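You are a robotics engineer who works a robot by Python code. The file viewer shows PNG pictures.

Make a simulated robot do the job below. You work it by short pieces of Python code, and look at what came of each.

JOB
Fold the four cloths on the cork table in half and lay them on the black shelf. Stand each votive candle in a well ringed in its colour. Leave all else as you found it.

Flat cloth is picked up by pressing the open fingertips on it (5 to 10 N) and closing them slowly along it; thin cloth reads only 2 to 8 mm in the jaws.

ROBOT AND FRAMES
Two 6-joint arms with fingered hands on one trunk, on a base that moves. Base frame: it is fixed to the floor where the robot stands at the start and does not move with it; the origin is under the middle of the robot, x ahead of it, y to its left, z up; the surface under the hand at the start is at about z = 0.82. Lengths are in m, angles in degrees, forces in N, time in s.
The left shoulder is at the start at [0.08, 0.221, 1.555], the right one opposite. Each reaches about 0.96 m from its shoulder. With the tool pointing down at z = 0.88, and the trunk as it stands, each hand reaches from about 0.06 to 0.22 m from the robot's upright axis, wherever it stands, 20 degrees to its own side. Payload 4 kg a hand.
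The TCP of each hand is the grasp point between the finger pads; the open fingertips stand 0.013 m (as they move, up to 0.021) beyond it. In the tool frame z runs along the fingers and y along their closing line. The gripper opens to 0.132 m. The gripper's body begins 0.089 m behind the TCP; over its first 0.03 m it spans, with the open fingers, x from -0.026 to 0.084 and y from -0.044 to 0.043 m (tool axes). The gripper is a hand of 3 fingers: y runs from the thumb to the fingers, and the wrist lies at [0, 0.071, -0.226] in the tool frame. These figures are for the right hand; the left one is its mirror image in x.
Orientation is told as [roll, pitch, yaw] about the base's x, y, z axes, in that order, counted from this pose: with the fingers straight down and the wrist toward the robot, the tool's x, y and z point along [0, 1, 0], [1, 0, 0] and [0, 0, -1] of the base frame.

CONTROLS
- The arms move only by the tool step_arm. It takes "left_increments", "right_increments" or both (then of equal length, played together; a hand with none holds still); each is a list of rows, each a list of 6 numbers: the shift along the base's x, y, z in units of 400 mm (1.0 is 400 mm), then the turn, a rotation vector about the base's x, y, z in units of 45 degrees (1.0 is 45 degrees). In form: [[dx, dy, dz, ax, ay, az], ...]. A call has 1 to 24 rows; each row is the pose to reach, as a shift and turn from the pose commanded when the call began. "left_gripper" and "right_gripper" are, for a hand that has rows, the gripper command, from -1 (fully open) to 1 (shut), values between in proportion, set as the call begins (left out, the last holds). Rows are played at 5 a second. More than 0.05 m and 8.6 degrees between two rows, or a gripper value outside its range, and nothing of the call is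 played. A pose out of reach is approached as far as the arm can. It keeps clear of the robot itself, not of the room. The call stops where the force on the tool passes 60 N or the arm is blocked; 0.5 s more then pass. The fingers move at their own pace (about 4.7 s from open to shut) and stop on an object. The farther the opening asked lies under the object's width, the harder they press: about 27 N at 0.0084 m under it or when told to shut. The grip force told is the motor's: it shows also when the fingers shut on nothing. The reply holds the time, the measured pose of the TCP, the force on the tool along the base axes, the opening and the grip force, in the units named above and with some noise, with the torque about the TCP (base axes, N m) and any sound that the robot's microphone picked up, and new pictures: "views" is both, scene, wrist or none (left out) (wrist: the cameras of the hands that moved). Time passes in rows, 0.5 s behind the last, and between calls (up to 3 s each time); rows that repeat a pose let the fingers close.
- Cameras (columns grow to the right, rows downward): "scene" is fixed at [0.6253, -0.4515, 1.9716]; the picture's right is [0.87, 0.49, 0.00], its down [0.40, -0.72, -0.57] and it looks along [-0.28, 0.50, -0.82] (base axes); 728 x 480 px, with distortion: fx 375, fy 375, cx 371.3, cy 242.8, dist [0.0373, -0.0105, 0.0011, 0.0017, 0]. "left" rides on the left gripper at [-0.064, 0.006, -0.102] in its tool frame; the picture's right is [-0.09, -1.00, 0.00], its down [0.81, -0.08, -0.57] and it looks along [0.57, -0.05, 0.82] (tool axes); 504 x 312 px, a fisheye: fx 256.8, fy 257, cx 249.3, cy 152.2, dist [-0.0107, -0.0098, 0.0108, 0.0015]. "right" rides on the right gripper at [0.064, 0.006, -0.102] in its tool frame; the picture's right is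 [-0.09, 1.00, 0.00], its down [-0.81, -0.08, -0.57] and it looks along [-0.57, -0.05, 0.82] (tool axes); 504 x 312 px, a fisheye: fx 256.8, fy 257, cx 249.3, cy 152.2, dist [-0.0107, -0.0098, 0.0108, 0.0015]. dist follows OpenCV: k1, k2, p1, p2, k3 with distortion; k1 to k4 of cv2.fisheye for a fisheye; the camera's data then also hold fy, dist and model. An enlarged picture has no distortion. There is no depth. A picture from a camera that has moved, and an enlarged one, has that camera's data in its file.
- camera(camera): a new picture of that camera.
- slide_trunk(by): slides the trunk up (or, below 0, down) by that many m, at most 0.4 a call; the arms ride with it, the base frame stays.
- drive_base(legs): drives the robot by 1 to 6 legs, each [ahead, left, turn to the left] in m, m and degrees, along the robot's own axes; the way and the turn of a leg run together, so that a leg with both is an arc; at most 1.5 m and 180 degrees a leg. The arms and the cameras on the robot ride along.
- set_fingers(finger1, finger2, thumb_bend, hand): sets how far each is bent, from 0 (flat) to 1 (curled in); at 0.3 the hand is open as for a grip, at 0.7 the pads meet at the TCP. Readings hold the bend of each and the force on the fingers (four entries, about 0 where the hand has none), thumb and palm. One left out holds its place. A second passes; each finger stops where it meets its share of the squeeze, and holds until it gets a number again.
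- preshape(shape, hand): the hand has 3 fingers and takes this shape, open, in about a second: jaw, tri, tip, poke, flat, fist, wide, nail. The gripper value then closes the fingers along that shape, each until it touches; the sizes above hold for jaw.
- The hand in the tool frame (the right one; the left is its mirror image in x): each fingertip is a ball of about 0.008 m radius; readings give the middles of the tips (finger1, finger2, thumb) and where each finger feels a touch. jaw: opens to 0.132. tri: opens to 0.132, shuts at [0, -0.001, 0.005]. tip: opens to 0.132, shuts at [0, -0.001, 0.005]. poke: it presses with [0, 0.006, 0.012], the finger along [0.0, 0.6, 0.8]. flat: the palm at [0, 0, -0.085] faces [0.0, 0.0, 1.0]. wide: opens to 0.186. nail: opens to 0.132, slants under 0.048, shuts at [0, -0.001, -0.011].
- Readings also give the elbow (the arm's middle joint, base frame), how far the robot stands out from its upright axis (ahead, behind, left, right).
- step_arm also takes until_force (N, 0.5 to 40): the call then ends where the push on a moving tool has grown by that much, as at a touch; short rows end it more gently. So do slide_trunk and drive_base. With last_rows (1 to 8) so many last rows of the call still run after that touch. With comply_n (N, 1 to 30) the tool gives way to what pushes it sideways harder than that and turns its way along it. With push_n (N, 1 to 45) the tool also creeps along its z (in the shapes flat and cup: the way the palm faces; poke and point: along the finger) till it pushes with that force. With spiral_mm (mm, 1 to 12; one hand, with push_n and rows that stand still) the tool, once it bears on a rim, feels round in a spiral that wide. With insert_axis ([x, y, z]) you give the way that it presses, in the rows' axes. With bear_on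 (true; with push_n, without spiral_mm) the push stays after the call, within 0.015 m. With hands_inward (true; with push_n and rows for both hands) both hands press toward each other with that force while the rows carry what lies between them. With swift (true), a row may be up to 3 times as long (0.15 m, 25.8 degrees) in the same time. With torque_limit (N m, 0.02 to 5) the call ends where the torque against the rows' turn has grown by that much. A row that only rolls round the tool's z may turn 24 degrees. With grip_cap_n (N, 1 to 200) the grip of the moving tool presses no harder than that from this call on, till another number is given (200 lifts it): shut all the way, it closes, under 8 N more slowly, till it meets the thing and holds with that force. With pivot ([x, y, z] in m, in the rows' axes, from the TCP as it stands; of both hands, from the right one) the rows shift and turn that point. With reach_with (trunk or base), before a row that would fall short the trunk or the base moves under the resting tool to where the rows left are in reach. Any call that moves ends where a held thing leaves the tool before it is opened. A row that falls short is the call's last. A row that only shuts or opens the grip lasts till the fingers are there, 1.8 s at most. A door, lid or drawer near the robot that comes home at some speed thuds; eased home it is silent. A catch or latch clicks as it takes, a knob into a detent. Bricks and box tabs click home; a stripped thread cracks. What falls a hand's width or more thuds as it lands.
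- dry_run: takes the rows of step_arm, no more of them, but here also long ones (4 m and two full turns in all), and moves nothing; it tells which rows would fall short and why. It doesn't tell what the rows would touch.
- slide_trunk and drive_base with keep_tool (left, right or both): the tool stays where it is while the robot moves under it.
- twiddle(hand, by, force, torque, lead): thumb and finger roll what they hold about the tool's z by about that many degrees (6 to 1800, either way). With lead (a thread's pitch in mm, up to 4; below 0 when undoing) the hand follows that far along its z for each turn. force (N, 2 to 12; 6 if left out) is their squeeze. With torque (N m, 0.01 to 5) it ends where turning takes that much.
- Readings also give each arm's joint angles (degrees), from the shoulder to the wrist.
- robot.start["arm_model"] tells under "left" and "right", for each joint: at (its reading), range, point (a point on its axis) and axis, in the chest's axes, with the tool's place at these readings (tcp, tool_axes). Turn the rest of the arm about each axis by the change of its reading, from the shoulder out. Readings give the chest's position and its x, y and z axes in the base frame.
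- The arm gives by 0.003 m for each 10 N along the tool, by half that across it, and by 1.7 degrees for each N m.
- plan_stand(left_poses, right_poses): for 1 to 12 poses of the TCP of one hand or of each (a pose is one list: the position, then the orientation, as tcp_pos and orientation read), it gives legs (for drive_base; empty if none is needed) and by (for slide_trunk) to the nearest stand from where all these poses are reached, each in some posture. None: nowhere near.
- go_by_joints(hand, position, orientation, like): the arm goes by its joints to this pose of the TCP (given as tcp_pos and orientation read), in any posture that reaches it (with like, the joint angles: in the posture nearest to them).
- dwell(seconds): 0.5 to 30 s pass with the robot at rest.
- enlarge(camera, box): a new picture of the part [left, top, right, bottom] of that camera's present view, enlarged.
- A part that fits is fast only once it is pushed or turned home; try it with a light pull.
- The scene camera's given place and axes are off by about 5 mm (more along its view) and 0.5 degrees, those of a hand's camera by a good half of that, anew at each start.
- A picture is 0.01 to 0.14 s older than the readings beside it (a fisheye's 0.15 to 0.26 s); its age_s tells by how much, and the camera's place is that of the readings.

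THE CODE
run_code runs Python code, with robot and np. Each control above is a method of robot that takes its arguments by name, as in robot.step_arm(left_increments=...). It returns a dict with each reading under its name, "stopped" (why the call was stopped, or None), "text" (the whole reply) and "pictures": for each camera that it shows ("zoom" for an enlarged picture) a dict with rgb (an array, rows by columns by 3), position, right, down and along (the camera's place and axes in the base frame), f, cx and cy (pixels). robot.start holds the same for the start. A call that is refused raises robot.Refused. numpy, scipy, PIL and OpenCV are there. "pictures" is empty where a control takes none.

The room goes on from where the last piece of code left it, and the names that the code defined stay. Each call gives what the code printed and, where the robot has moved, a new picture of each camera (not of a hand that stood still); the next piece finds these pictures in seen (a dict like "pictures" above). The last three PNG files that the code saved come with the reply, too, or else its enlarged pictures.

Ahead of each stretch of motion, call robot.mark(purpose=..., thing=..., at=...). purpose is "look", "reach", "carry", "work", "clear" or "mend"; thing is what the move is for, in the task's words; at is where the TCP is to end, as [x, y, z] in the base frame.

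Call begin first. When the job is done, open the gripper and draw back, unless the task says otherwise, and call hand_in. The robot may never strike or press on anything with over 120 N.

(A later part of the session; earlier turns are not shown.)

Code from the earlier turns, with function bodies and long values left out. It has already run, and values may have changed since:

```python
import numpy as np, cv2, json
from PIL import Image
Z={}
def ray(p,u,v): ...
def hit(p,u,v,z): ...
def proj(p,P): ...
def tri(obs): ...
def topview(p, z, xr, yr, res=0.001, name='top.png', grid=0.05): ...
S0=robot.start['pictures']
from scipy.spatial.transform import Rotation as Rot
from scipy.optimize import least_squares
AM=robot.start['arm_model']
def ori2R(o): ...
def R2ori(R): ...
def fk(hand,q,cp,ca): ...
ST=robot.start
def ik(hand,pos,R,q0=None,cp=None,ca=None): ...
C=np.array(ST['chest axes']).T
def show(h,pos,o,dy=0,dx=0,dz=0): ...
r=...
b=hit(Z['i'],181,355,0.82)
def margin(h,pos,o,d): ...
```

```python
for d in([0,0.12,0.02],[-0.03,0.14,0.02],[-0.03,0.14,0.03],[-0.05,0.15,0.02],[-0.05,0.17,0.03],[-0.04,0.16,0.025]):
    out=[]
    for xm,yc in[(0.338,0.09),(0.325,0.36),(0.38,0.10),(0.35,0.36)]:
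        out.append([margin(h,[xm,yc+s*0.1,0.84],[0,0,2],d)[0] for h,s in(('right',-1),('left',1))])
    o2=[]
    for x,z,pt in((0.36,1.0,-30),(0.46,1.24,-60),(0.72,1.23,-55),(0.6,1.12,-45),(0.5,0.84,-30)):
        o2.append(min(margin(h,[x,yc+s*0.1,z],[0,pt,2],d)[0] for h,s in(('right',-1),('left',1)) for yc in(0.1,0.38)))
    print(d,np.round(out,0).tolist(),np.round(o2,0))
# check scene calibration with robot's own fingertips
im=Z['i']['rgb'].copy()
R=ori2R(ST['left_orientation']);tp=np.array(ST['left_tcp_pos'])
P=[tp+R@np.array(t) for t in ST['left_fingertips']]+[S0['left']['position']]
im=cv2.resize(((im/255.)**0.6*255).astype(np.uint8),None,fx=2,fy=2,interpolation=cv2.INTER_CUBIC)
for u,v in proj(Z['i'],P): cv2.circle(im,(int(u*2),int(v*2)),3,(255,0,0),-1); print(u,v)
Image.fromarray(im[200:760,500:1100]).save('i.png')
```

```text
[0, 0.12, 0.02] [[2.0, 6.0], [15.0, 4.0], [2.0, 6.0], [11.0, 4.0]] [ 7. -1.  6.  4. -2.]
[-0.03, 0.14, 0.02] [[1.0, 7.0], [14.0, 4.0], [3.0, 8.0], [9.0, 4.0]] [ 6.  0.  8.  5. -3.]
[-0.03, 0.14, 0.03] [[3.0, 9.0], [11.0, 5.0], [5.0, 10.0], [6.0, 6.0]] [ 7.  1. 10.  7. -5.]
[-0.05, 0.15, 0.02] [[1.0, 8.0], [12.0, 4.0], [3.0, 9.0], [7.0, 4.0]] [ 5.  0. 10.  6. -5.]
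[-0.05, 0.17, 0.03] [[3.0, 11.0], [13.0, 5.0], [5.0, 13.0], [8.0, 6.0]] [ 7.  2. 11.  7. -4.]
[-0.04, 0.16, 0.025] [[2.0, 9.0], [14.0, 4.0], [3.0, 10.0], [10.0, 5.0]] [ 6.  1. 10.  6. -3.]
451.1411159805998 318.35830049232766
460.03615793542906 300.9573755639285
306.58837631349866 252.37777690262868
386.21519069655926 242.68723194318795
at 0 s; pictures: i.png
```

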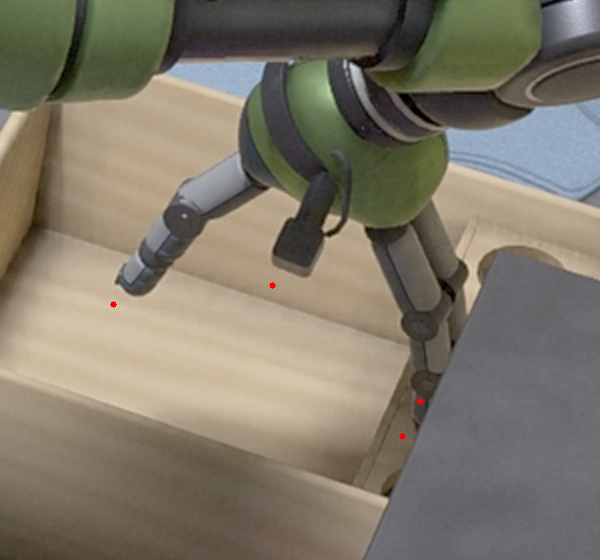

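```python
def crop(p,box,k=3,pts=None,name='crop.png',g=0.7):
    x0,y0,x1,y1=box
    im=((p['rgb'][y0:y1,x0:x1]/255.)**g*255).astype(np.uint8)
    im=cv2.resize(im,None,fx=k,fy=k,interpolation=cv2.INTER_CUBIC)
    if pts is not None:
        for u,v in pts: cv2.circle(im,(int(round((u-x0+.5)*k-.5)),int(round((v-y0+.5)*k-.5))),2,(255,0,0),-1)
    if name: Image.fromarray(im).save(name)
    return im
def tips(r,h):
    R=ori2R(r[h+'_orientation']);tp=np.array(r[h+'_tcp_pos']); return np.array([tp+R@np.array(t) for t in r[h+'_fingertips']])
r=robot.enlarge(camera='scene',box=[340,385,460,465]); Z['j']=r['pictures']['zoom']
P=np.vstack([tips(ST,'right'),S0['right']['position']]);uv=proj(Z['j'],P);print(uv)
crop(Z['j'],(0,0,728,479),1,uv,'j.png')
```

```text
[[456.77  437.142]
 [431.195 496.409]
 [113.541 262.657]
 [373.875 161.91 ]]
at 0 s; pictures: j.png
```

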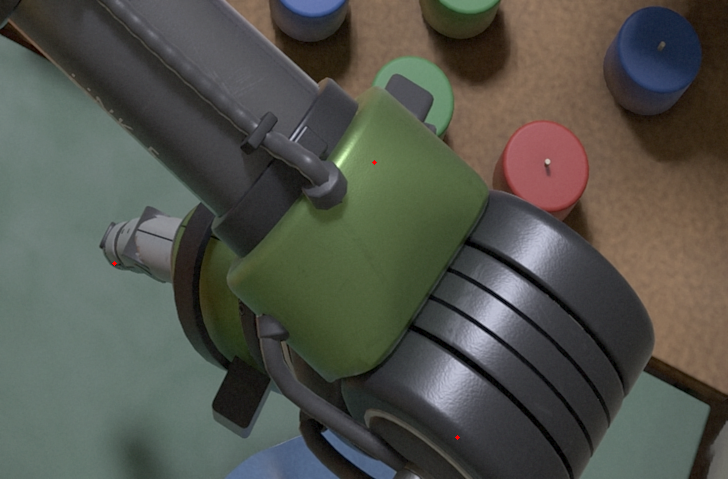

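```python
CAL={'rv':np.zeros(3),'t':np.zeros(3)}
def cs(p,c=None):
    c=c or CAL; q=dict(p); R=Rot.from_rotvec(c['rv']).as_matrix()
    for k in('right','down','along'): q[k]=R@np.array(p[k])
    q['position']=np.array(p['position'])+c['t']; return q
tl=tips(ST,'left');tr=tips(ST,'right')
CORR=[(Z['i'],318,239.5,tl[2],0.002),(Z['i'],462.5,306,tl[0],0.003),(Z['j'],117,243,tr[2],0.002)]
RAYS=[((Z['a'],337,288),(Z['r'],321,98),0.003)]
def calib():
    def f(x):
        c={'rv':x[:3],'t':x[3:]}; res=list(x[:3]/np.radians(0.4))+list(x[3:]/0.005)
        for p,u,v,P,s in CORR:
            o,d=ray(cs(p,c),u,v); e=(P-o)-d*((P-o)@d); res+=list(e/s)
        for (p,u,v),b,s in RAYS:
            o,d=ray(cs(p,c),u,v); o2,d2=ray(*b); n=np.cross(d,d2); n/=np.linalg.norm(n); res.append((o2-o)@n/s)
        return np.array(res)
    s=least_squares(f,np.zeros(6),x_scale=0.01); CAL['rv']=s.x[:3];CAL['t']=s.x[3:]; print(np.degrees(s.x[:3]),s.x[3:],s.fun[6:].round(1))
calib()
H=lambda k,u,v,z: hit(cs(Z[k]),u,v,z)
print('blue wick',tri([(cs(Z['a']),337,288),(Z['r'],321,98)]))
print('holder corner', tri([(cs(Z['f']),613,172),(cs(Z['f']),613,172.1)]) if 0 else '')
for h in(1.05,1.1,1.15):
    print(h,[H(k,u,v,h)[:2].round(3) for k,u,v in[('d',138,94),('d',535,264),('e',219,174),('e',526,270)]])
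print('table rear',[H(k,u,v,0.82)[:2].round(3) for k,u,v in[('d',445,243),('d',372,475)]])
for n,k,pts in [('teal','b',[(349,44),(525,109),(454,257),(266,179)]),('pink','b',[(259,191),(446,274),(358,449),(152,352)]),('purple','b',[(542,114),(468,259)]),('white','d',[(0,160),(373,334)]),('table','b',[(341,37)])]:
    print(n,[H(k,u,v,0.82)[:2].round(3) for u,v in pts])
print('box',H('i',181,355,0.82),H('i',193,265,0.95))
for z in (1.06,1.1,1.14): print('2nd cam',H('j',240,400,z))
print('holder', [H('f',613,172,z) for z in(0.86,0.88,0.9)],H('f',611,220,0.82))
print('holder from r', hit(Z['r'],351,350,0.82),[hit(Z['r'],250,335,z) for z in(0.86,0.88,0.9)])
topview(cs(Z['b']),0.82,(0.15,0.6),(-0.1,0.55),0.0006,'top.png',0.05);
```

```text
[-0.402 -0.079  0.381] [ 0.    -0.    -0.004] [-0.2 -0.2 -0.1  0.  -0.1 -0.1  0.6  0.7  0.  -0.9]
blue wick (array([ 0.535, -0.187,  0.887]), [0.0012813644548111153, 0.0012813644548112233])
holder corner 
1.05 [array([ 0.56 , -0.046]), array([ 0.775, -0.031]), array([0.524, 0.57 ]), array([0.737, 0.585])]
1.1 [array([ 0.564, -0.069]), array([ 0.767, -0.054]), array([0.529, 0.515]), array([0.731, 0.529])]
1.15 [array([ 0.567, -0.091]), array([ 0.759, -0.076]), array([0.535, 0.459]), array([0.725, 0.472])]
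table rear [array([0.758, 0.06 ]), array([ 0.768, -0.097])]
teal [array([0.187, 0.468]), array([0.438, 0.482]), array([0.452, 0.234]), array([0.202, 0.221])]
pink [array([0.203, 0.202]), array([0.454, 0.208]), array([ 0.464, -0.032]), array([ 0.21 , -0.045])]
purple [array([0.46 , 0.485]), array([0.468, 0.24 ])]
white [array([ 0.484, -0.032]), array([ 0.739, -0.018])]
table [array([0.172, 0.474])]
box [0.281 0.494 0.82 ] [0.282 0.492 0.95 ]
2nd cam [ 0.596 -0.37   1.06 ]
2nd cam [ 0.598 -0.373  1.1  ]
2nd cam [ 0.599 -0.377  1.14 ]
holder [array([ 0.462, -0.041,  0.86 ]), array([ 0.465, -0.049,  0.88 ]), array([ 0.467, -0.056,  0.9  ])] [ 0.469 -0.053  0.82 ]
holder from r [ 0.471 -0.241  0.82 ] [array([ 0.446, -0.236,  0.86 ]), array([ 0.463, -0.239,  0.88 ]), array([ 0.48 , -0.243,  0.9  ])]
at 0 s; pictures: top.png
```

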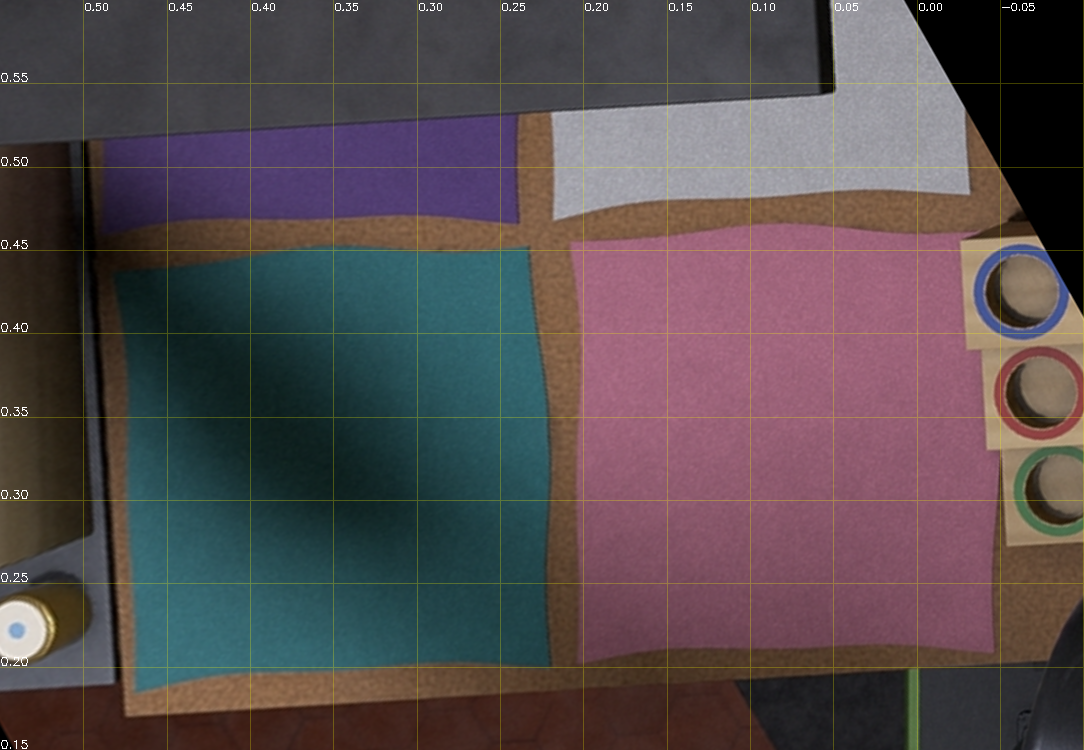

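```python
from scipy.interpolate import PchipInterpolator, CubicSpline
LAST={'r':ST}; CMD={}; STATE=dict(ST)
def sync(r,hands=('left','right')):
    for h in hands: CMD[h]=(np.array(r[h+'_tcp_pos'],float),ori2R(r[h+'_orientation']))
sync(ST)
def upd(r):
    LAST['r']=r
    for k,v in r.items():
        if k not in('pictures','text'): STATE[k]=v
def G(w): return float(np.clip(1-2*w/0.132,-1,1))
def plan(paths,speed=0.18,rspeed=32,n=None,ease=True,start=None):
    start=start or CMD
    W={}
    for h,wp in paths.items():
        p0,Rs=start[h]
        W[h]=np.array([np.zeros(6)]+[np.r_[np.array(p,float)-p0,np.degrees(Rot.from_matrix((ori2R(o) if np.ndim(o)==1 else o)@Rs.T).as_rotvec())] for p,o in wp])
    seg=np.max([np.maximum(np.linalg.norm(np.diff(w[:,:3],axis=0),axis=1)/speed,np.linalg.norm(np.diff(w[:,3:],axis=0),axis=1)/rspeed) for w in W.values()],axis=0)
    seg=np.maximum(seg,0.02); T=np.r_[0,np.cumsum(seg)]
    if n is None: n=int(np.ceil(T[-1]*5))+(2 if ease else 0)
    if ease and n>=4:
        v=np.ones(n); v[0]=v[-1]=0.35; v[1]=min(v[1],0.75); v[-2]=min(v[-2],0.7)
    else: v=np.ones(n)
    s=np.cumsum(v)/v.sum()*T[-1]
    out={}
    for h,w in W.items():
        rows=PchipInterpolator(T,w,axis=0)(s); p0,Rs=start[h]
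        out[h]=[(p0+r[:3],Rot.from_rotvec(np.radians(r[3:])).as_matrix()@Rs) for r in rows]
    return out
def torows(h,poses):
    p0,Rs=CMD[h]
    return [np.r_[(p-p0)/0.4,np.degrees(Rot.from_matrix(R@Rs.T).as_rotvec())/45].round(5).tolist() for p,R in poses]
YAW=np.radians(3.3); EX=np.array([np.cos(YAW),np.sin(YAW),0]); EY=np.array([-np.sin(YAW),np.cos(YAW),0]); EZ=np.array([0,0,1.])
SH={'c':np.array([0.563,-0.065,0]),'z':(1.04,1.13),'L':0.61}
def boxd(P,c,sx,sy,z):
    d=P-c; a=d@EX; b=d@EY
    return np.linalg.norm([max(-a,a-sx,0),max(-b,b-sy,0),max(z[0]-P[2],P[2]-z[1],0)])
def spheres(h,q,cp,ca,w=0.06):
    t,R,p,a=fk(h,q,cp,ca); s=1 if h=='right' else -1
    S=[(p[5]+a[5]*0.03,0.055,'wrist'),(p[5]-a[5]*0.03,0.055,'wrist'),(p[6],0.045,'j7'),(t+R@[0,0.005,-0.135],0.048,'palm'),(t+R@[s*0.064,0.006,-0.11],0.024,'cam'),(t+R@[-s*0.05,0.01,-0.16],0.024,'cam2')]
    for k in np.linspace(0,1,5): S.append((p[4]+(p[5]-p[4])*k,0.05,'fore'))
    S.append((p[3],0.075,'elbow'))
    for sg in(1,-1):
        for y,z,r_ in((w/2+0.008,0.01,0.009),(w/2+0.018,-0.02,0.012),(w/4+0.03,-0.055,0.012),(0.03,-0.09,0.012)):
            for x in((0.012,-0.012) if sg>0 else (0,)): S.append((t+R@[x,sg*y,z],r_,'fing'))
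    return S
def check(P,w=0.06,d=(0,0,0),verbose=False):
    cp=np.array(STATE['chest position'])+d; ca=STATE['chest axes']
    for h,poses in P.items():
        q=np.array(STATE[h+'_joint angles'],float); worst=[0,0,99]; cl={'shelf':(9,),'box':(9,),'wall':(9,)}
        for i,(p,R) in enumerate(poses):
            q,e,ea=ik(h,p,R,q,cp,ca); worst=[max(worst[0],e),max(worst[1],ea),min(worst[2],115-abs(q[5]))]
            if verbose: print(i,p,R2ori(R).round(0),q.round(0),round(e,3))
            for c,r_,nm in spheres(h,q,cp,ca,w):
                cl['shelf']=min(cl['shelf'],(round(boxd(c,SH['c'],0.21,SH['L'],SH['z'])-r_,3),i,nm))
                cl['box']=min(cl['box'],(round(boxd(c,np.array([0.282,0.492,0]),0.31,0.25,(0.8,0.95))-r_,3),i,nm))
                cl['wall']=min(cl['wall'],(round((np.array([0.767,-0.06,0])-c)@EX-r_,3),i,nm))
        print(h,len(poses),'rows; err %.4f %.1f wristmargin %.1f'%tuple(worst),{k:tuple(map(lambda z:z if isinstance(z,str) else float(z),v)) for k,v in cl.items()},'q end',q.round(0))
def dry(P):
    r=robot.dry_run(**{h+'_increments':torows(h,p[:24]) for h,p in P.items()}); print(r['text'])
def brief(r,hands=('left','right')):
    print('t',r.get('time'),'stopped',r['stopped'])
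    for h in hands:
        if h+'_tcp_pos' in r: print(' ',h,r[h+'_tcp_pos'],r[h+'_orientation'],'F',r[h+'_force'],'w',r[h+'_opening'],'gf',r[h+'_gripper_force'],'ff',r.get(h+'_finger forces'),'| cmd',CMD[h][0].round(4))
def run(P,grip=None,views='none',quiet=False,**kw):
    n=len(next(iter(P.values())))
    k=int(np.ceil(n/24)); m=int(np.ceil(n/k))
    for i in range(0,n,m):
        a={h+'_increments':torows(h,p[i:i+m]) for h,p in P.items()}
        if grip is not None and i==0:
            for h in P: a[h+'_gripper']=grip[h] if isinstance(grip,dict) else grip
        if views!='none' and i+m>=n: a['views']=views
        r=robot.step_arm(**a,**kw); upd(r)
        for h,p in P.items(): CMD[h]=p[i:i+m][-1]
        if r['stopped']:
            sync(r,P.keys()); break
    if not quiet: brief(r,P.keys())
    return r
st={h:(CMD[h][0]+[0,0,0.03],CMD[h][1]) for h in CMD}
P=plan({'left':[([0.425,0.585,1.02],[0,-22,0]),([0.385,0.44,1.02],[0,-25,1]),([0.37,0.022,0.96],[0,-17,2.5])],
        'right':[([0.56,-0.325,0.985],[0,-14,0]),([0.48,-0.29,0.99],[0,-20,1]),([0.377,-0.162,0.96],[0,-17,2.5])]},start=st,speed=0.2)
check(P,0.12,d=(0,0,0.03),verbose=True)
```

```text
0 [0.441 0.591 0.979] [ 0. -3. -0.] [  43.   30.    0.   55.  -25. -111.  -47.] 0.0
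1 [0.439 0.591 0.994] [ 0. -9. -0.] [  45.   25.    0.   65.  -22. -111.  -49.] 0.0
2 [0.434 0.589 1.01 ] [  0. -16.  -0.] [  48.   21.    0.   75.  -18. -111.  -52.] 0.0
3 [0.428 0.586 1.019] [  0. -21.  -0.] [  49.   18.    0.   81.  -14. -110.  -53.] 0.0
4 [0.42  0.578 1.02 ] [  0. -23.   0.] [  50.   15.    0.   84.  -13. -110.  -54.] 0.0
5 [0.408 0.544 1.02 ] [  0. -24.   0.] [  49.    9.    0.   92.  -12. -111.  -52.] 0.0
6 [0.395 0.498 1.02 ] [  0. -25.   1.] [  46.    2.    0.  100.  -11. -113.  -49.] 0.0
7 [0.386 0.451 1.02 ] [  0. -25.   1.] [  42.   -4.    0.  107.  -10. -114.  -45.] 0.0
8 [0.383 0.412 1.02 ] [ -0. -25.   1.] [  37.   -8.    0.  111.   -9. -115.  -40.] 0.0
9 [0.381 0.374 1.018] [ -0. -25.   1.] [  32.  -12.    0.  114.   -8. -115.  -33.] 0.0
10 [0.378 0.335 1.015] [ -0. -25.   2.] [  26.  -15.    0.  116.   -6. -115.  -26.] 0.0
11 [0.376 0.297 1.012] [ -0. -24.   2.] [  18.  -17.    0.  118.   -4. -115.  -18.] 0.0
12 [0.375 0.258 1.007] [ -0. -24.   2.] [  10.  -19.    0.  118.   -2. -115.   -9.] 0.0
13 [0.373 0.219 1.001] [ -0. -23.   2.] [   1.  -19.    0.  118.    1. -115.    0.] 0.0
14 [0.372 0.181 0.994] [ -0. -22.   2.] [  -7.  -19.    0.  116.    3. -114.   10.] 0.0
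15 [0.371 0.142 0.987] [ -0. -21.   2.] [ -15.  -17.    0.  114.    6. -114.   19.] 0.0
16 [0.371 0.103 0.979] [ -0. -20.   2.] [ -22.  -14.    0.  110.    9. -113.   27.] 0.0
17 [0.37  0.063 0.97 ] [ -0. -19.   2.] [ -29.  -11.    0.  106.   12. -112.   34.] 0.0
18 [0.37  0.036 0.963] [ -0. -18.   2.] [ -33.   -8.    0.  102.   14. -112.   38.] 0.0
19 [0.37  0.022 0.96 ] [ -0. -17.   3.] [ -34.   -7.    0.  101.   14. -111.   40.] 0.0
left 20 rows; err 0.0001 0.1 wristmargin 0.0 {'shelf': (0.022, 0.0, 'wrist'), 'box': (0.007, 0.0, 'fing'), 'wall': (0.17, 0.0, 'wrist')} q end [ -34.   -7.    0.  101.   14. -111.   40.]
0 [ 0.595 -0.332  0.972] [-0. -3.  0.] [  10.   36.    0.   43.   -7. -115.  -11.] 0.012
1 [ 0.589 -0.331  0.976] [-0. -6.  0.] [  11.   29.    0.   55.   -7. -115.  -12.] 0.015
2 [ 0.579 -0.329  0.981] [ -0. -10.   0.] [  11.   22.    0.   68.   -7. -115.  -13.] 0.013
3 [ 0.566 -0.326  0.984] [ -0. -13.   0.] [  11.   17.    0.   76.   -6. -115.  -13.] 0.011
4 [ 0.55  -0.322  0.986] [  0. -15.   0.] [  11.   12.    0.   83.   -6. -115.  -13.] 0.009
5 [ 0.528 -0.314  0.988] [  0. -17.   0.] [  11.    7.    0.   90.   -5. -115.  -13.] 0.007
6 [ 0.504 -0.304  0.989] [  0. -19.   1.] [  11.    2.    0.   96.   -5. -115.  -13.] 0.006
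7 [ 0.484 -0.293  0.99 ] [  0. -20.   1.] [  10.   -1.    0.  100.   -4. -115.  -12.] 0.005
8 [ 0.47  -0.282  0.99 ] [ -0. -20.   1.] [   8.   -4.    0.  103.   -4. -115.  -11.] 0.005
9 [ 0.456 -0.272  0.989] [ -0. -20.   1.] [   7.   -6.    0.  105.   -3. -115.   -9.] 0.005
10 [ 0.443 -0.261  0.988] [ -0. -20.   2.] [   6.   -8.    0.  107.   -3. -115.   -8.] 0.005
11 [ 0.43  -0.25   0.987] [ -0. -20.   2.] [   4.  -10.    0.  109.   -2. -115.   -6.] 0.005
12 [ 0.419 -0.239  0.984] [ -0. -20.   2.] [   2.  -12.    0.  110.   -2. -115.   -4.] 0.004
13 [ 0.408 -0.227  0.982] [ -0. -20.   2.] [  -0.  -13.    0.  111.   -1. -115.   -2.] 0.004
14 [ 0.398 -0.215  0.979] [ -0. -19.   2.] [  -3.  -15.    0.  111.   -0. -115.    1.] 0.003
15 [ 0.39  -0.202  0.975] [ -0. -19.   2.] [  -5.  -15.    0.  111.    1. -115.    3.] 0.003
16 [ 0.384 -0.19   0.971] [ -0. -18.   2.] [  -8.  -15.    0.  111.    2. -115.    6.] 0.002
17 [ 0.38  -0.176  0.966] [ -0. -18.   2.] [ -11.  -15.    0.  110.    3. -115.    9.] 0.002
18 [ 0.378 -0.167  0.962] [ -0. -17.   2.] [ -13.  -15.    0.  109.    4. -115.   11.] 0.002
19 [ 0.377 -0.162  0.96 ] [ -0. -17.   3.] [ -13.  -15.    0.  109.    4. -115.   12.] 0.002
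right 20 rows; err 0.0155 3.5 wristmargin 0.0 {'shelf': (0.138, 19.0, 'fing'), 'box': (0.581, 19.0, 'cam'), 'wall': (0.072, 0.0, 'wrist')} q end [ -13.  -15.    0.  109.    4. -115.   12.]
at 0 s; pictures: none, as the robot has not moved
```

```python
robot.mark(purpose='reach',thing='pink cloth',at=[0.335,0.08,0.84])
r=robot.slide_trunk(by=0.03); upd(r); sync(r); brief(r); print(r['chest position'],r['trunk travel left (down, up)'])
P=plan({'left':[([0.425,0.585,1.02],[0,-24,0]),([0.385,0.44,1.02],[0,-28,1]),([0.37,0.022,0.96],[0,-20,2.5])],
        'right':[([0.57,-0.325,0.985],[0,-22,0]),([0.48,-0.29,0.985],[0,-24,1]),([0.377,-0.162,0.96],[0,-20,2.5])]},speed=0.2)
check(P,0.12); dry(P)
```

```text
t 1.2 stopped None
  left [0.4428, 0.5916, 0.9718] [0.1, 0.2, 0.0] F [-0.9, 0.2, 0.1] w 0.1319 gf 0.1 ff [0.0, 0.1, 0.0, 0.1, 0.0, 0.1] | cmd [0.443 0.592 0.972]
  right [0.5996, -0.3319, 0.9678] [-0.1, -1.2, 0.2] F [0.5, -0.2, 0.4] w 0.1319 gf 0.1 ff [0.1, 0.0, 0.1, 0.1, 0.0, 0.0] | cmd [ 0.6   -0.332  0.968]
[0.0186, -0.012, 1.5856] [-0.837, 0.003]
left 21 rows; err 0.0000 0.0 wristmargin 3.3 {'shelf': (0.021, 0.0, 'wrist'), 'box': (0.006, 0.0, 'fing'), 'wall': (0.169, 0.0, 'wrist')} q end [ -36.   -8.    0.  102.   13. -108.   40.]
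right 21 rows; err 0.0083 1.1 wristmargin 0.0 {'shelf': (0.138, 20.0, 'fing'), 'box': (0.581, 20.0, 'cam'), 'wall': (0.075, 0.0, 'wrist')} q end [ -14.  -16.    0.  110.    4. -113.   12.]
every row is in reach
left fingertips at the last pose, as now bent (base frame): [[0.44, 0.014, 0.98], [0.439, 0.038, 0.98], [0.299, 0.019, 0.93]]
right fingertips at the last pose, as now bent (base frame): [[0.444, -0.146, 0.984], [0.445, -0.17, 0.984], [0.305, -0.164, 0.933]]
at 1 s; pictures: scene, right, left
```

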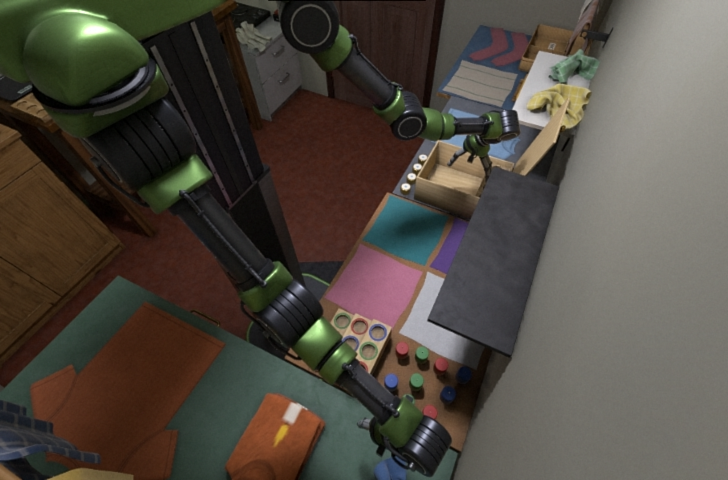

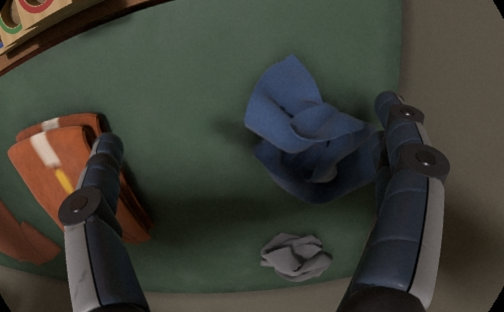

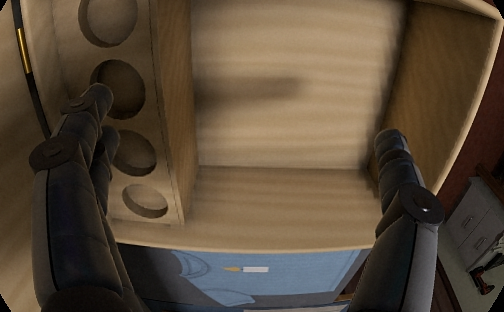

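```python
S1=seen
r=run(P,grip=G(0.06),views='both'); S2=r['pictures']; R2=r
print(r['left_fingertips'],r['right_fingertips'],r['chest position'],r['left_joint angles'],r['right_joint angles'])
```

```text
t 6.7 stopped None
  left [0.3687, 0.0226, 0.9602] [-0.2, -20.2, 2.8] F [-0.2, -0.1, 0.0] w 0.0595 gf 0.1 ff [0.0, 0.0, 0.0, 0.1, 0.0, 0.0] | cmd [0.37  0.022 0.96 ]
  right [0.3735, -0.1613, 0.963] [-0.2, -20.4, 2.5] F [-0.5, -1.3, 0.4] w 0.0602 gf 0.1 ff [0.1, 0.0, 0.1, 0.0, 0.0, 0.0] | cmd [ 0.377 -0.162  0.96 ]
[[-0.0118, 0.037, 0.0049], [0.0118, 0.0368, 0.0055], [-0.0003, -0.0393, 0.0045]] [[0.0123, 0.0386, 0.0042], [-0.0119, 0.0381, 0.0053], [0.0001, -0.0391, 0.0033]] [0.0149, -0.0135, 1.5856] [-35.2, -8.6, 0.0, 103.3, 13.0, -109.2, 40.6] [-14.6, -15.7, 0.0, 110.3, 3.6, -113.3, 13.2]
at 7 s; pictures: scene, right, left
```

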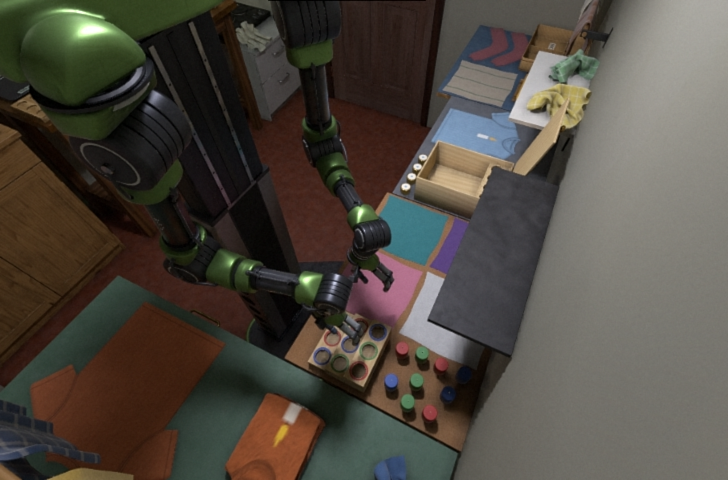

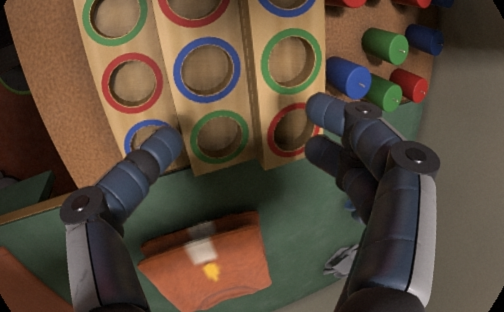

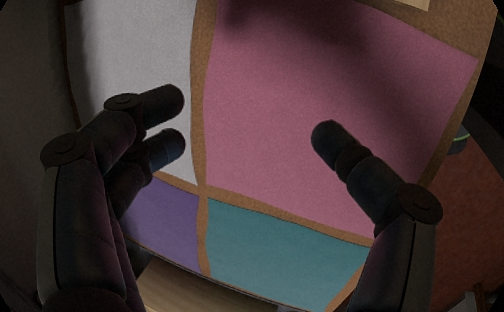

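```python
def cam(c):
    r=robot.camera(camera=c); return r['pictures'][c]
def zoom(c,box,key=None,g=0.7,name=None):
    r=robot.enlarge(camera=c,box=list(box)); p=r['pictures']['zoom']
    if key: Z[key]=p
    Image.fromarray(((p['rgb']/255.)**g*255).astype(np.uint8)).save(name or (key or 'z')+'.png'); return p
Z['L2']=cam('left');Z['R2']=cam('right')
print(Z['L2']['position'],S2['left']['position'],Z['R2']['position'],S2['right']['position'])
zoom('scene',[295,300,485,435],'k')
crop(Z['R2'],(0,0,504,312),2,None,'r.png');crop(Z['L2'],(0,0,504,312),2,None,'l.png');
```

```text
[ 0.342 -0.042  1.059] [ 0.342 -0.042  1.059] [ 0.341 -0.098  1.061] [ 0.341 -0.098  1.061]
at 7 s; pictures: k.png, r.png, l.png
```

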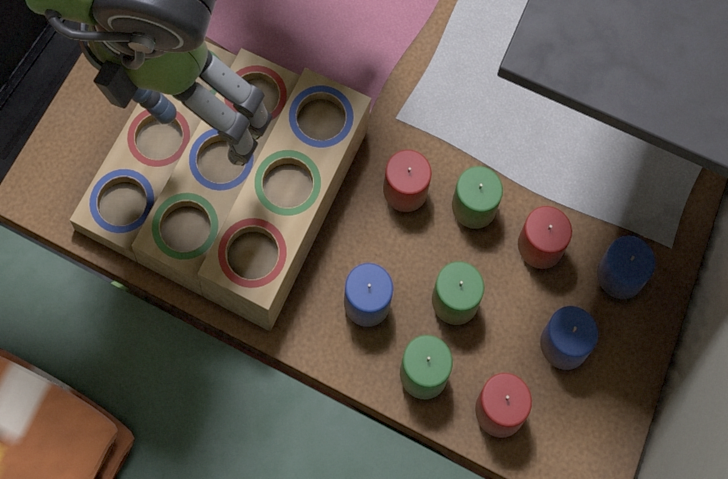

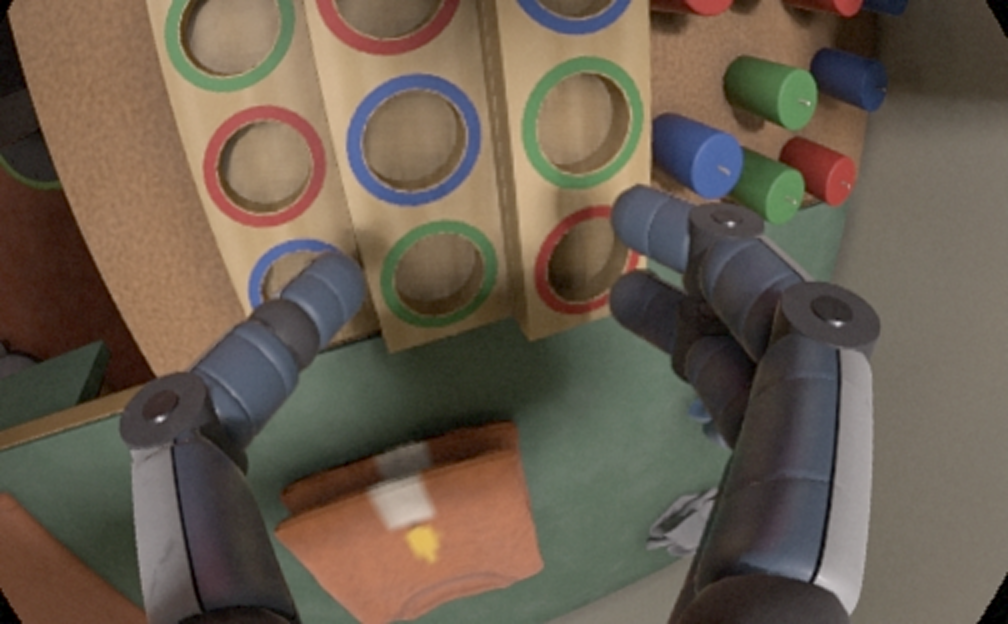

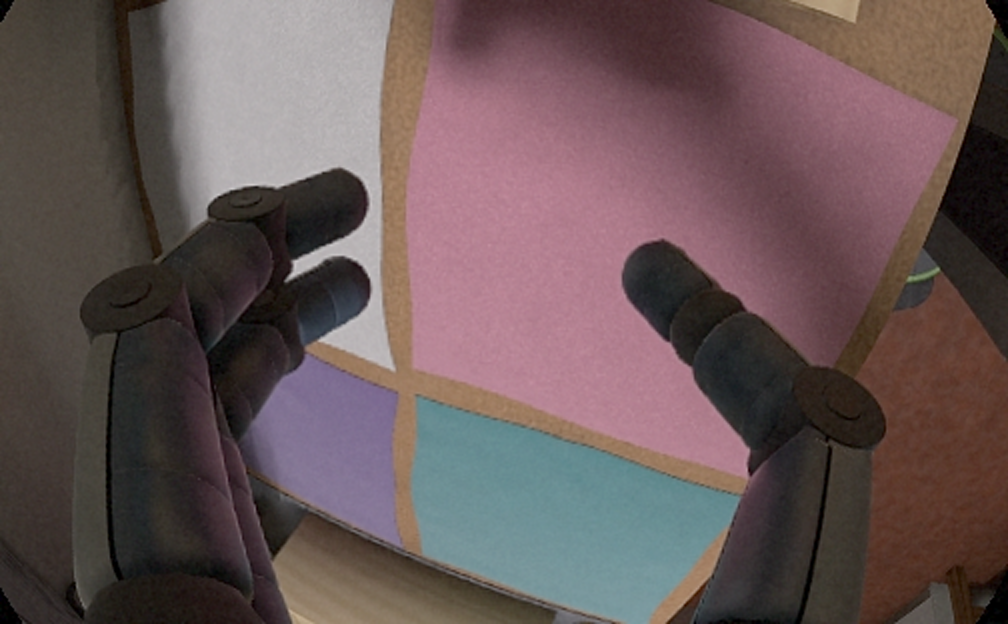

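```python
h2=lambda u,v:(u/2-0.25,v/2-0.25)
for k in Z:
    if k in('r','R2'): Z[k]['cam']='right'
    elif k=='L2': Z[k]['cam']='left'
    else: Z[k]['cam']='scene'
CALS={c:np.zeros(6) for c in('scene','left','right')}
def cc(p,C=None):
    x=(C or CALS)[p['cam']]; q=dict(p); M=np.array([p['right'],p['down'],p['along']]).T
    M2=M@Rot.from_rotvec(x[:3]).as_matrix()
    q['right'],q['down'],q['along']=M2.T; q['position']=np.array(p['position'])+M@x[3:]; return q
PTS={
'pink_nr':[('L2',*h2(957,120)),('b',152,352)],
'pink_fl':[('L2',*h2(414,366)),('b',446,274)],
'white_nl':[('L2',*h2(395,371)),('b',461,273)],
'purple_nr':[('L2',*h2(398,392)),('b',468,259)],
'teal_fr':[('L2',*h2(415,394)),('b',454,257)],
'teal_fl':[('L2',*h2(423,553)),('b',525,109)],
'purple_nl':[('L2',*h2(402,545)),('b',542,114)],
'white_fr':[('L2',*h2(129,11)),('d',373,334)],
'w_b1':[('r',321,98),('k',369.5,286.5),('R2',*h2(723,169))],
'w_g2':[('k',461,284),('R2',*h2(806,103))],
'w_r3':[('k',508,398.5),('R2',*h2(848,186))],
'well_fr':[('k',158.5,136.5),('R2',*h2(265,166))],
'well_mg':[('k',185.5,226.5),('R2',*h2(439,273))],
'well_bg':[('k',288,183),('R2',*h2(583,122))],
'well_mb':[('k',221.5,159),('R2',*h2(414,139))],
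'hold_br':[('k',269,330),('r',351,350)],
'hold_brt':[('k',268,308),('r',250,335),('R2',*h2(640,305))][:2],
'hold_mr':[('k',131,248),('R2',*h2(388,352))],
}
FLAT=['pink_nr','pink_fl','white_nl','purple_nr','teal_fr','teal_fl','purple_nl','white_fr','hold_br']
t2l=tips(R2,'left');t2r=tips(R2,'right')
KN=[('i',318,239.5,tl[2],0.002),('i',462.5,306,tl[0],0.003),('j',117,243,tr[2],0.002),
    ('L2',*h2(656,274),t2l[2],0.001),('L2',*h2(334,202),t2l[0],0.001),('L2',*h2(340,287),t2l[1],0.001),
    ('R2',*h2(330,283),t2r[2],0.001),('R2',*h2(645,217),t2r[0],0.001),('R2',*h2(640,300),t2r[1],0.001)]
XP={}
def bundle(ztab=None,verbose=True):
    names=list(PTS); X0=[XP[n] if n in XP else tri([(cc(Z[k]),u,v) for k,u,v in PTS[n]])[0] for n in names]
    cams=['scene','left','right']
    def f(x):
        C={c:x[6*i:6*i+6] for i,c in enumerate(cams)}; zt=x[18]; X=x[19:].reshape(-1,3); res=[]
        for c in cams:
            s=1 if c=='scene' else 0.6; res+=list(C[c][:3]/np.radians(0.4*s))+list(C[c][3:]/(0.005*s))
        cp={k:cc(Z[k],C) for k in Z if 'cam' in Z[k]}
        for n,P_ in zip(names,X):
            for k,u,v in PTS[n]:
                sg=(1.0 if Z[k]['cam']=='scene' else 0.7 if 'model' in Z[k] else 1.5)
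                res+=list((proj(cp[k],P_)[0]-[u,v])/sg)
            if n in FLAT: res.append((P_[2]-zt)/0.001)
        for k,u,v,P_,s in KN:
            res+=list((proj(cp[k],P_)[0]-[u,v])/Z[k]['f']*np.linalg.norm(P_-Z[k]['position'])/s)
        if ztab: res.append((zt-ztab)/0.0007)
        return np.array(res)
    s=least_squares(f,np.r_[np.concatenate([CALS[c] for c in cams]),0.82,np.ravel(X0)],x_scale=0.01,loss='soft_l1')
    for i,c in enumerate(cams): CALS[c]=s.x[6*i:6*i+6]; print(c,np.degrees(CALS[c][:3]),CALS[c][3:]*1000)
    print('table z',s.x[18],'cost',s.cost)
    for n,P_ in zip(names,s.x[19:].reshape(-1,3)):
        XP[n]=P_
        if verbose: print(n,P_.round(4),[ (proj(cc(Z[k]),P_)[0]-[u,v]).round(1).tolist() for k,u,v in PTS[n]])
    if verbose: print([(proj(cc(Z[k]),P_)[0]-[u,v]).round(1).tolist() for k,u,v,P_,s_ in KN])
    return s.x[18]
np.set_printoptions(precision=4)
zt=bundle()
```

```text
scene [-0.3613 -0.312  -0.093 ] [-0.4807  2.306   3.5899]
left [ 0.0013  0.0043 -0.4247] [1.7548 0.9156 5.9116]
right [-0.0696  0.0249  0.0432] [ 2.7999 -0.5554  1.2804]
table z 0.8211733960692911 cost 11.200759572957303
pink_nr [ 0.2086 -0.0455  0.8212] [[-0.1, 0.0], [-0.1, 0.0]]
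pink_fl [0.4536 0.2068 0.8212] [[0.1, 0.3], [0.1, 0.6]]
white_nl [0.4682 0.2175 0.8214] [[0.2, -0.2], [0.3, -0.2]]
purple_nr [0.4665 0.239  0.821 ] [[-0.3, -0.1], [-0.4, -0.3]]
teal_fr [0.4517 0.2331 0.8213] [[0.1, -0.1], [0.1, -0.0]]
teal_fl [0.4373 0.4805 0.8211] [[-0.3, -0.1], [-0.3, -0.3]]
purple_nl [0.4608 0.483  0.8214] [[0.4, 0.1], [0.4, 0.3]]
white_fr [ 0.7369 -0.0192  0.8209] [[-0.4, 0.3], [-0.2, 0.2]]
w_b1 [ 0.5333 -0.1834  0.8752] [[0.5, 0.3], [-0.5, -2.5], [0.5, -0.1]]
w_g2 [ 0.5964 -0.148   0.8758] [[0.1, -0.1], [-0.1, 0.1]]
w_r3 [ 0.6631 -0.2065  0.8767] [[-0.0, 0.0], [0.0, -0.0]]
well_fr [ 0.316  -0.1554  0.8437] [[0.8, 0.2], [-0.3, 0.2]]
well_mg [ 0.3815 -0.2142  0.8657] [[0.1, 0.0], [-0.0, 0.0]]
well_bg [ 0.4403 -0.1484  0.8881] [[0.2, -0.1], [-0.1, 0.1]]
well_mb [ 0.3781 -0.1517  0.8657] [[0.4, -0.0], [-0.1, 0.1]]
hold_br [ 0.4751 -0.2423  0.8212] [[-0.1, 0.4], [-0.2, -0.5]]
hold_brt [ 0.4753 -0.2416  0.89  ] [[-0.3, 0.7], [-0.1, -0.6]]
hold_mr [ 0.3519 -0.2503  0.8652] [[-0.5, -0.1], [0.2, -0.2]]
[[-0.8, 0.1], [-0.0, 0.0], [8.3, 0.2], [-0.3, 0.1], [0.1, -0.5], [0.9, 0.1], [0.6, 2.1], [0.4, -1.1], [-1.2, -0.9]]
at 7 s; pictures: none, as the robot has not moved
```

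```python
ZT=0.821
def clothmask(im,name):
    hsv=cv2.cvtColor(cv2.GaussianBlur(im,(0,0),1.0),cv2.COLOR_RGB2HSV).astype(int); h,s,v=hsv[...,0]*2,hsv[...,1],hsv[...,2]
    m={'pink':(h>310)&(h<352)&(s>55)&(v>45),'teal':(h>165)&(h<205)&(s>70),'purple':(h>245)&(h<290)&(s>70),'white':(s<40)&(v>95)}[name]
    return m.astype(np.uint8)
def outline(p,name,z,xr,yr,res=0.001,save=None):
    im=topview(cc(p),z,xr,yr,res,None,0); m=cv2.morphologyEx(clothmask(im,name),cv2.MORPH_OPEN,np.ones((3,3),np.uint8))
    n,lab,st,_=cv2.connectedComponentsWithStats(m); k=1+np.argmax(st[1:,4]); m=(lab==k)
    ys=yr[1]-np.arange(m.shape[1])*res; out=[]
    for j in range(0,m.shape[1],int(0.02/res)):
        i=np.where(m[:,j])[0]
        if len(i): out.append((ys[j],xr[1]-i.max()*res,xr[1]-i.min()*res))
    o=np.array(out); print(name,'y',o[:,0].round(3));print(' near',o[:,1].round(3));print(' far ',o[:,2].round(3));print(' mid ',((o[:,1]+o[:,2])/2).round(3))
    for x in np.linspace(o[:,1].mean()+0.02,o[:,2].mean()-0.02,3):
        j=np.where(m[int((xr[1]-x)/res)])[0]; print(' x %.3f y %.3f..%.3f'%(x,ys[j.max()],ys[j.min()]))
    return m
outline(Z['b'],'pink',ZT,(0.15,0.5),(-0.08,0.24));outline(Z['b'],'teal',ZT,(0.15,0.5),(0.2,0.51))
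robot.mark(purpose='reach',thing='pink cloth',at=[0.335,0.08,0.84])
r=robot.drive_base(legs=[[-0.04,0.15,0]]); upd(r); sync(r); brief(r); print(r['robot x, y, heading'],r['chest position'])
```

```text
pink y [ 0.2   0.18  0.16  0.14  0.12  0.1   0.08  0.06  0.04  0.02  0.   -0.02 -0.04]
 near [0.204 0.208 0.211 0.212 0.212 0.212 0.212 0.212 0.214 0.214 0.213 0.211 0.209]
 far  [0.454 0.455 0.456 0.458 0.461 0.463 0.464 0.463 0.461 0.459 0.458 0.458 0.343]
 mid  [0.329 0.332 0.334 0.335 0.336 0.338 0.338 0.338 0.338 0.336 0.336 0.334 0.276]
 x 0.231 y -0.044..0.201
 x 0.331 y -0.040..0.202
 x 0.430 y -0.026..0.203
teal y [0.47 0.45 0.43 0.41 0.39 0.37 0.35 0.33 0.31 0.29 0.27 0.25 0.23]
 near [0.265 0.191 0.195 0.198 0.199 0.199 0.199 0.201 0.203 0.204 0.204 0.203 0.201]
 far  [0.437 0.438 0.44  0.443 0.447 0.45  0.451 0.45  0.449 0.447 0.447 0.449 0.415]
 mid  [0.351 0.314 0.318 0.32  0.323 0.324 0.325 0.326 0.326 0.326 0.326 0.326 0.308]
 x 0.225 y 0.223..0.467
 x 0.324 y 0.221..0.471
 x 0.423 y 0.231..0.477
t 9.0 stopped None
  left [0.328, 0.17, 0.9597] [-0.1, -20.2, 2.7] F [-0.2, -0.1, -0.2] w 0.0595 gf 0.1 ff [0.1, 0.0, 0.0, 0.0, 0.1, 0.1] | cmd [0.328  0.17   0.9597]
  right [0.3334, -0.0133, 0.9627] [-0.2, -20.4, 2.4] F [-0.3, -1.0, 0.4] w 0.0602 gf 0.0 ff [0.0, 0.0, 0.0, 0.0, 0.0, 0.1] | cmd [ 0.3334 -0.0133  0.9627]
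[-0.0379, 0.1491, -0.1] [-0.031, 0.1268, 1.5875]
at 9 s; pictures: scene, right, left
```

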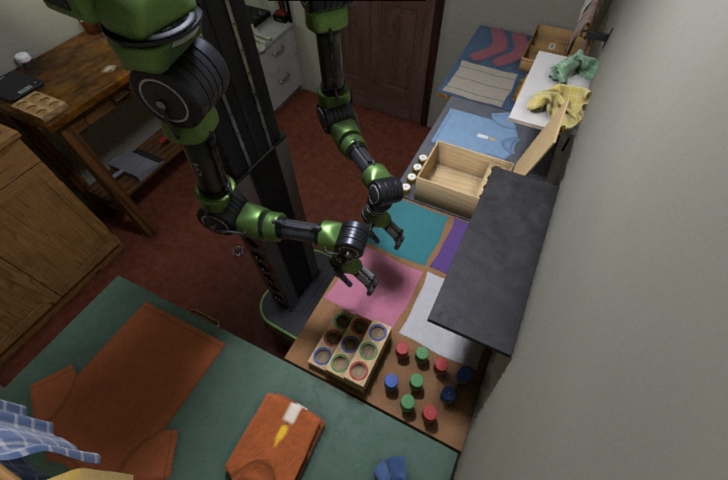

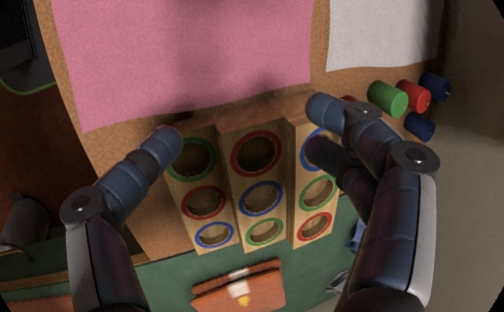

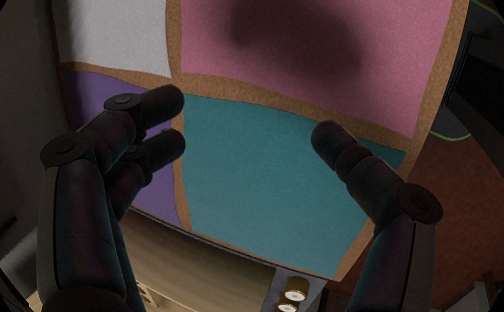

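```python
def snap(c,key):
    p=cam(c); p['cam']=c; Z[key]=p; return p
def zoom(c,box,key=None,g=0.7,name=None,save=True):
    r=robot.enlarge(camera=c,box=[int(b) for b in box]); p=r['pictures']['zoom']; p['cam']=c
    if key: Z[key]=p
    if save: Image.fromarray(((p['rgb']/255.)**g*255).astype(np.uint8)).save(name or (key or 'z')+'.png')
    return p
for c,k in(('left','L3'),('right','R3')):
    p=snap(c,k); crop(p,(0,0,504,312),2,proj(cc(p),np.array(list(XP.values()))),k+'.png')
yaw=1.3
PR=np.array([0.3355,-0.012,ZT+0.013+0.006]);PL=np.array([0.332,0.173,ZT+0.013+0.006])
P=plan({'right':[(PR+[0,0,0.04],[0,-5,yaw]),(PR,[0,0,yaw])],'left':[(PL+[0,0,0.04],[0,-5,yaw]),(PL,[0,0,yaw])]},speed=0.1,rspeed=18)
check(P);dry(P)
```

```text
right 9 rows; err 0.0009 0.4 wristmargin 0.0 {'shelf': (0.108, 8.0, 'wrist'), 'box': (0.418, 7.0, 'cam'), 'wall': (0.312, 8.0, 'wrist')} q end [ -12.    2.    0.   70.    7. -111.   11.]
left 9 rows; err 0.0000 0.0 wristmargin 5.6 {'shelf': (0.093, 8.0, 'wrist'), 'box': (0.248, 8.0, 'fore'), 'wall': (0.297, 8.0, 'wrist')} q end [ -27.    8.    0.   61.   19. -104.   27.]
every row is in reach
left fingertips at the last pose, as now bent (base frame): [[0.369, 0.163, 0.836], [0.368, 0.187, 0.836], [0.292, 0.173, 0.836]]
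right fingertips at the last pose, as now bent (base frame): [[0.372, 0.002, 0.835], [0.373, -0.022, 0.835], [0.296, -0.012, 0.836]]
at 9 s; pictures: scene, L3.png, R3.png
```

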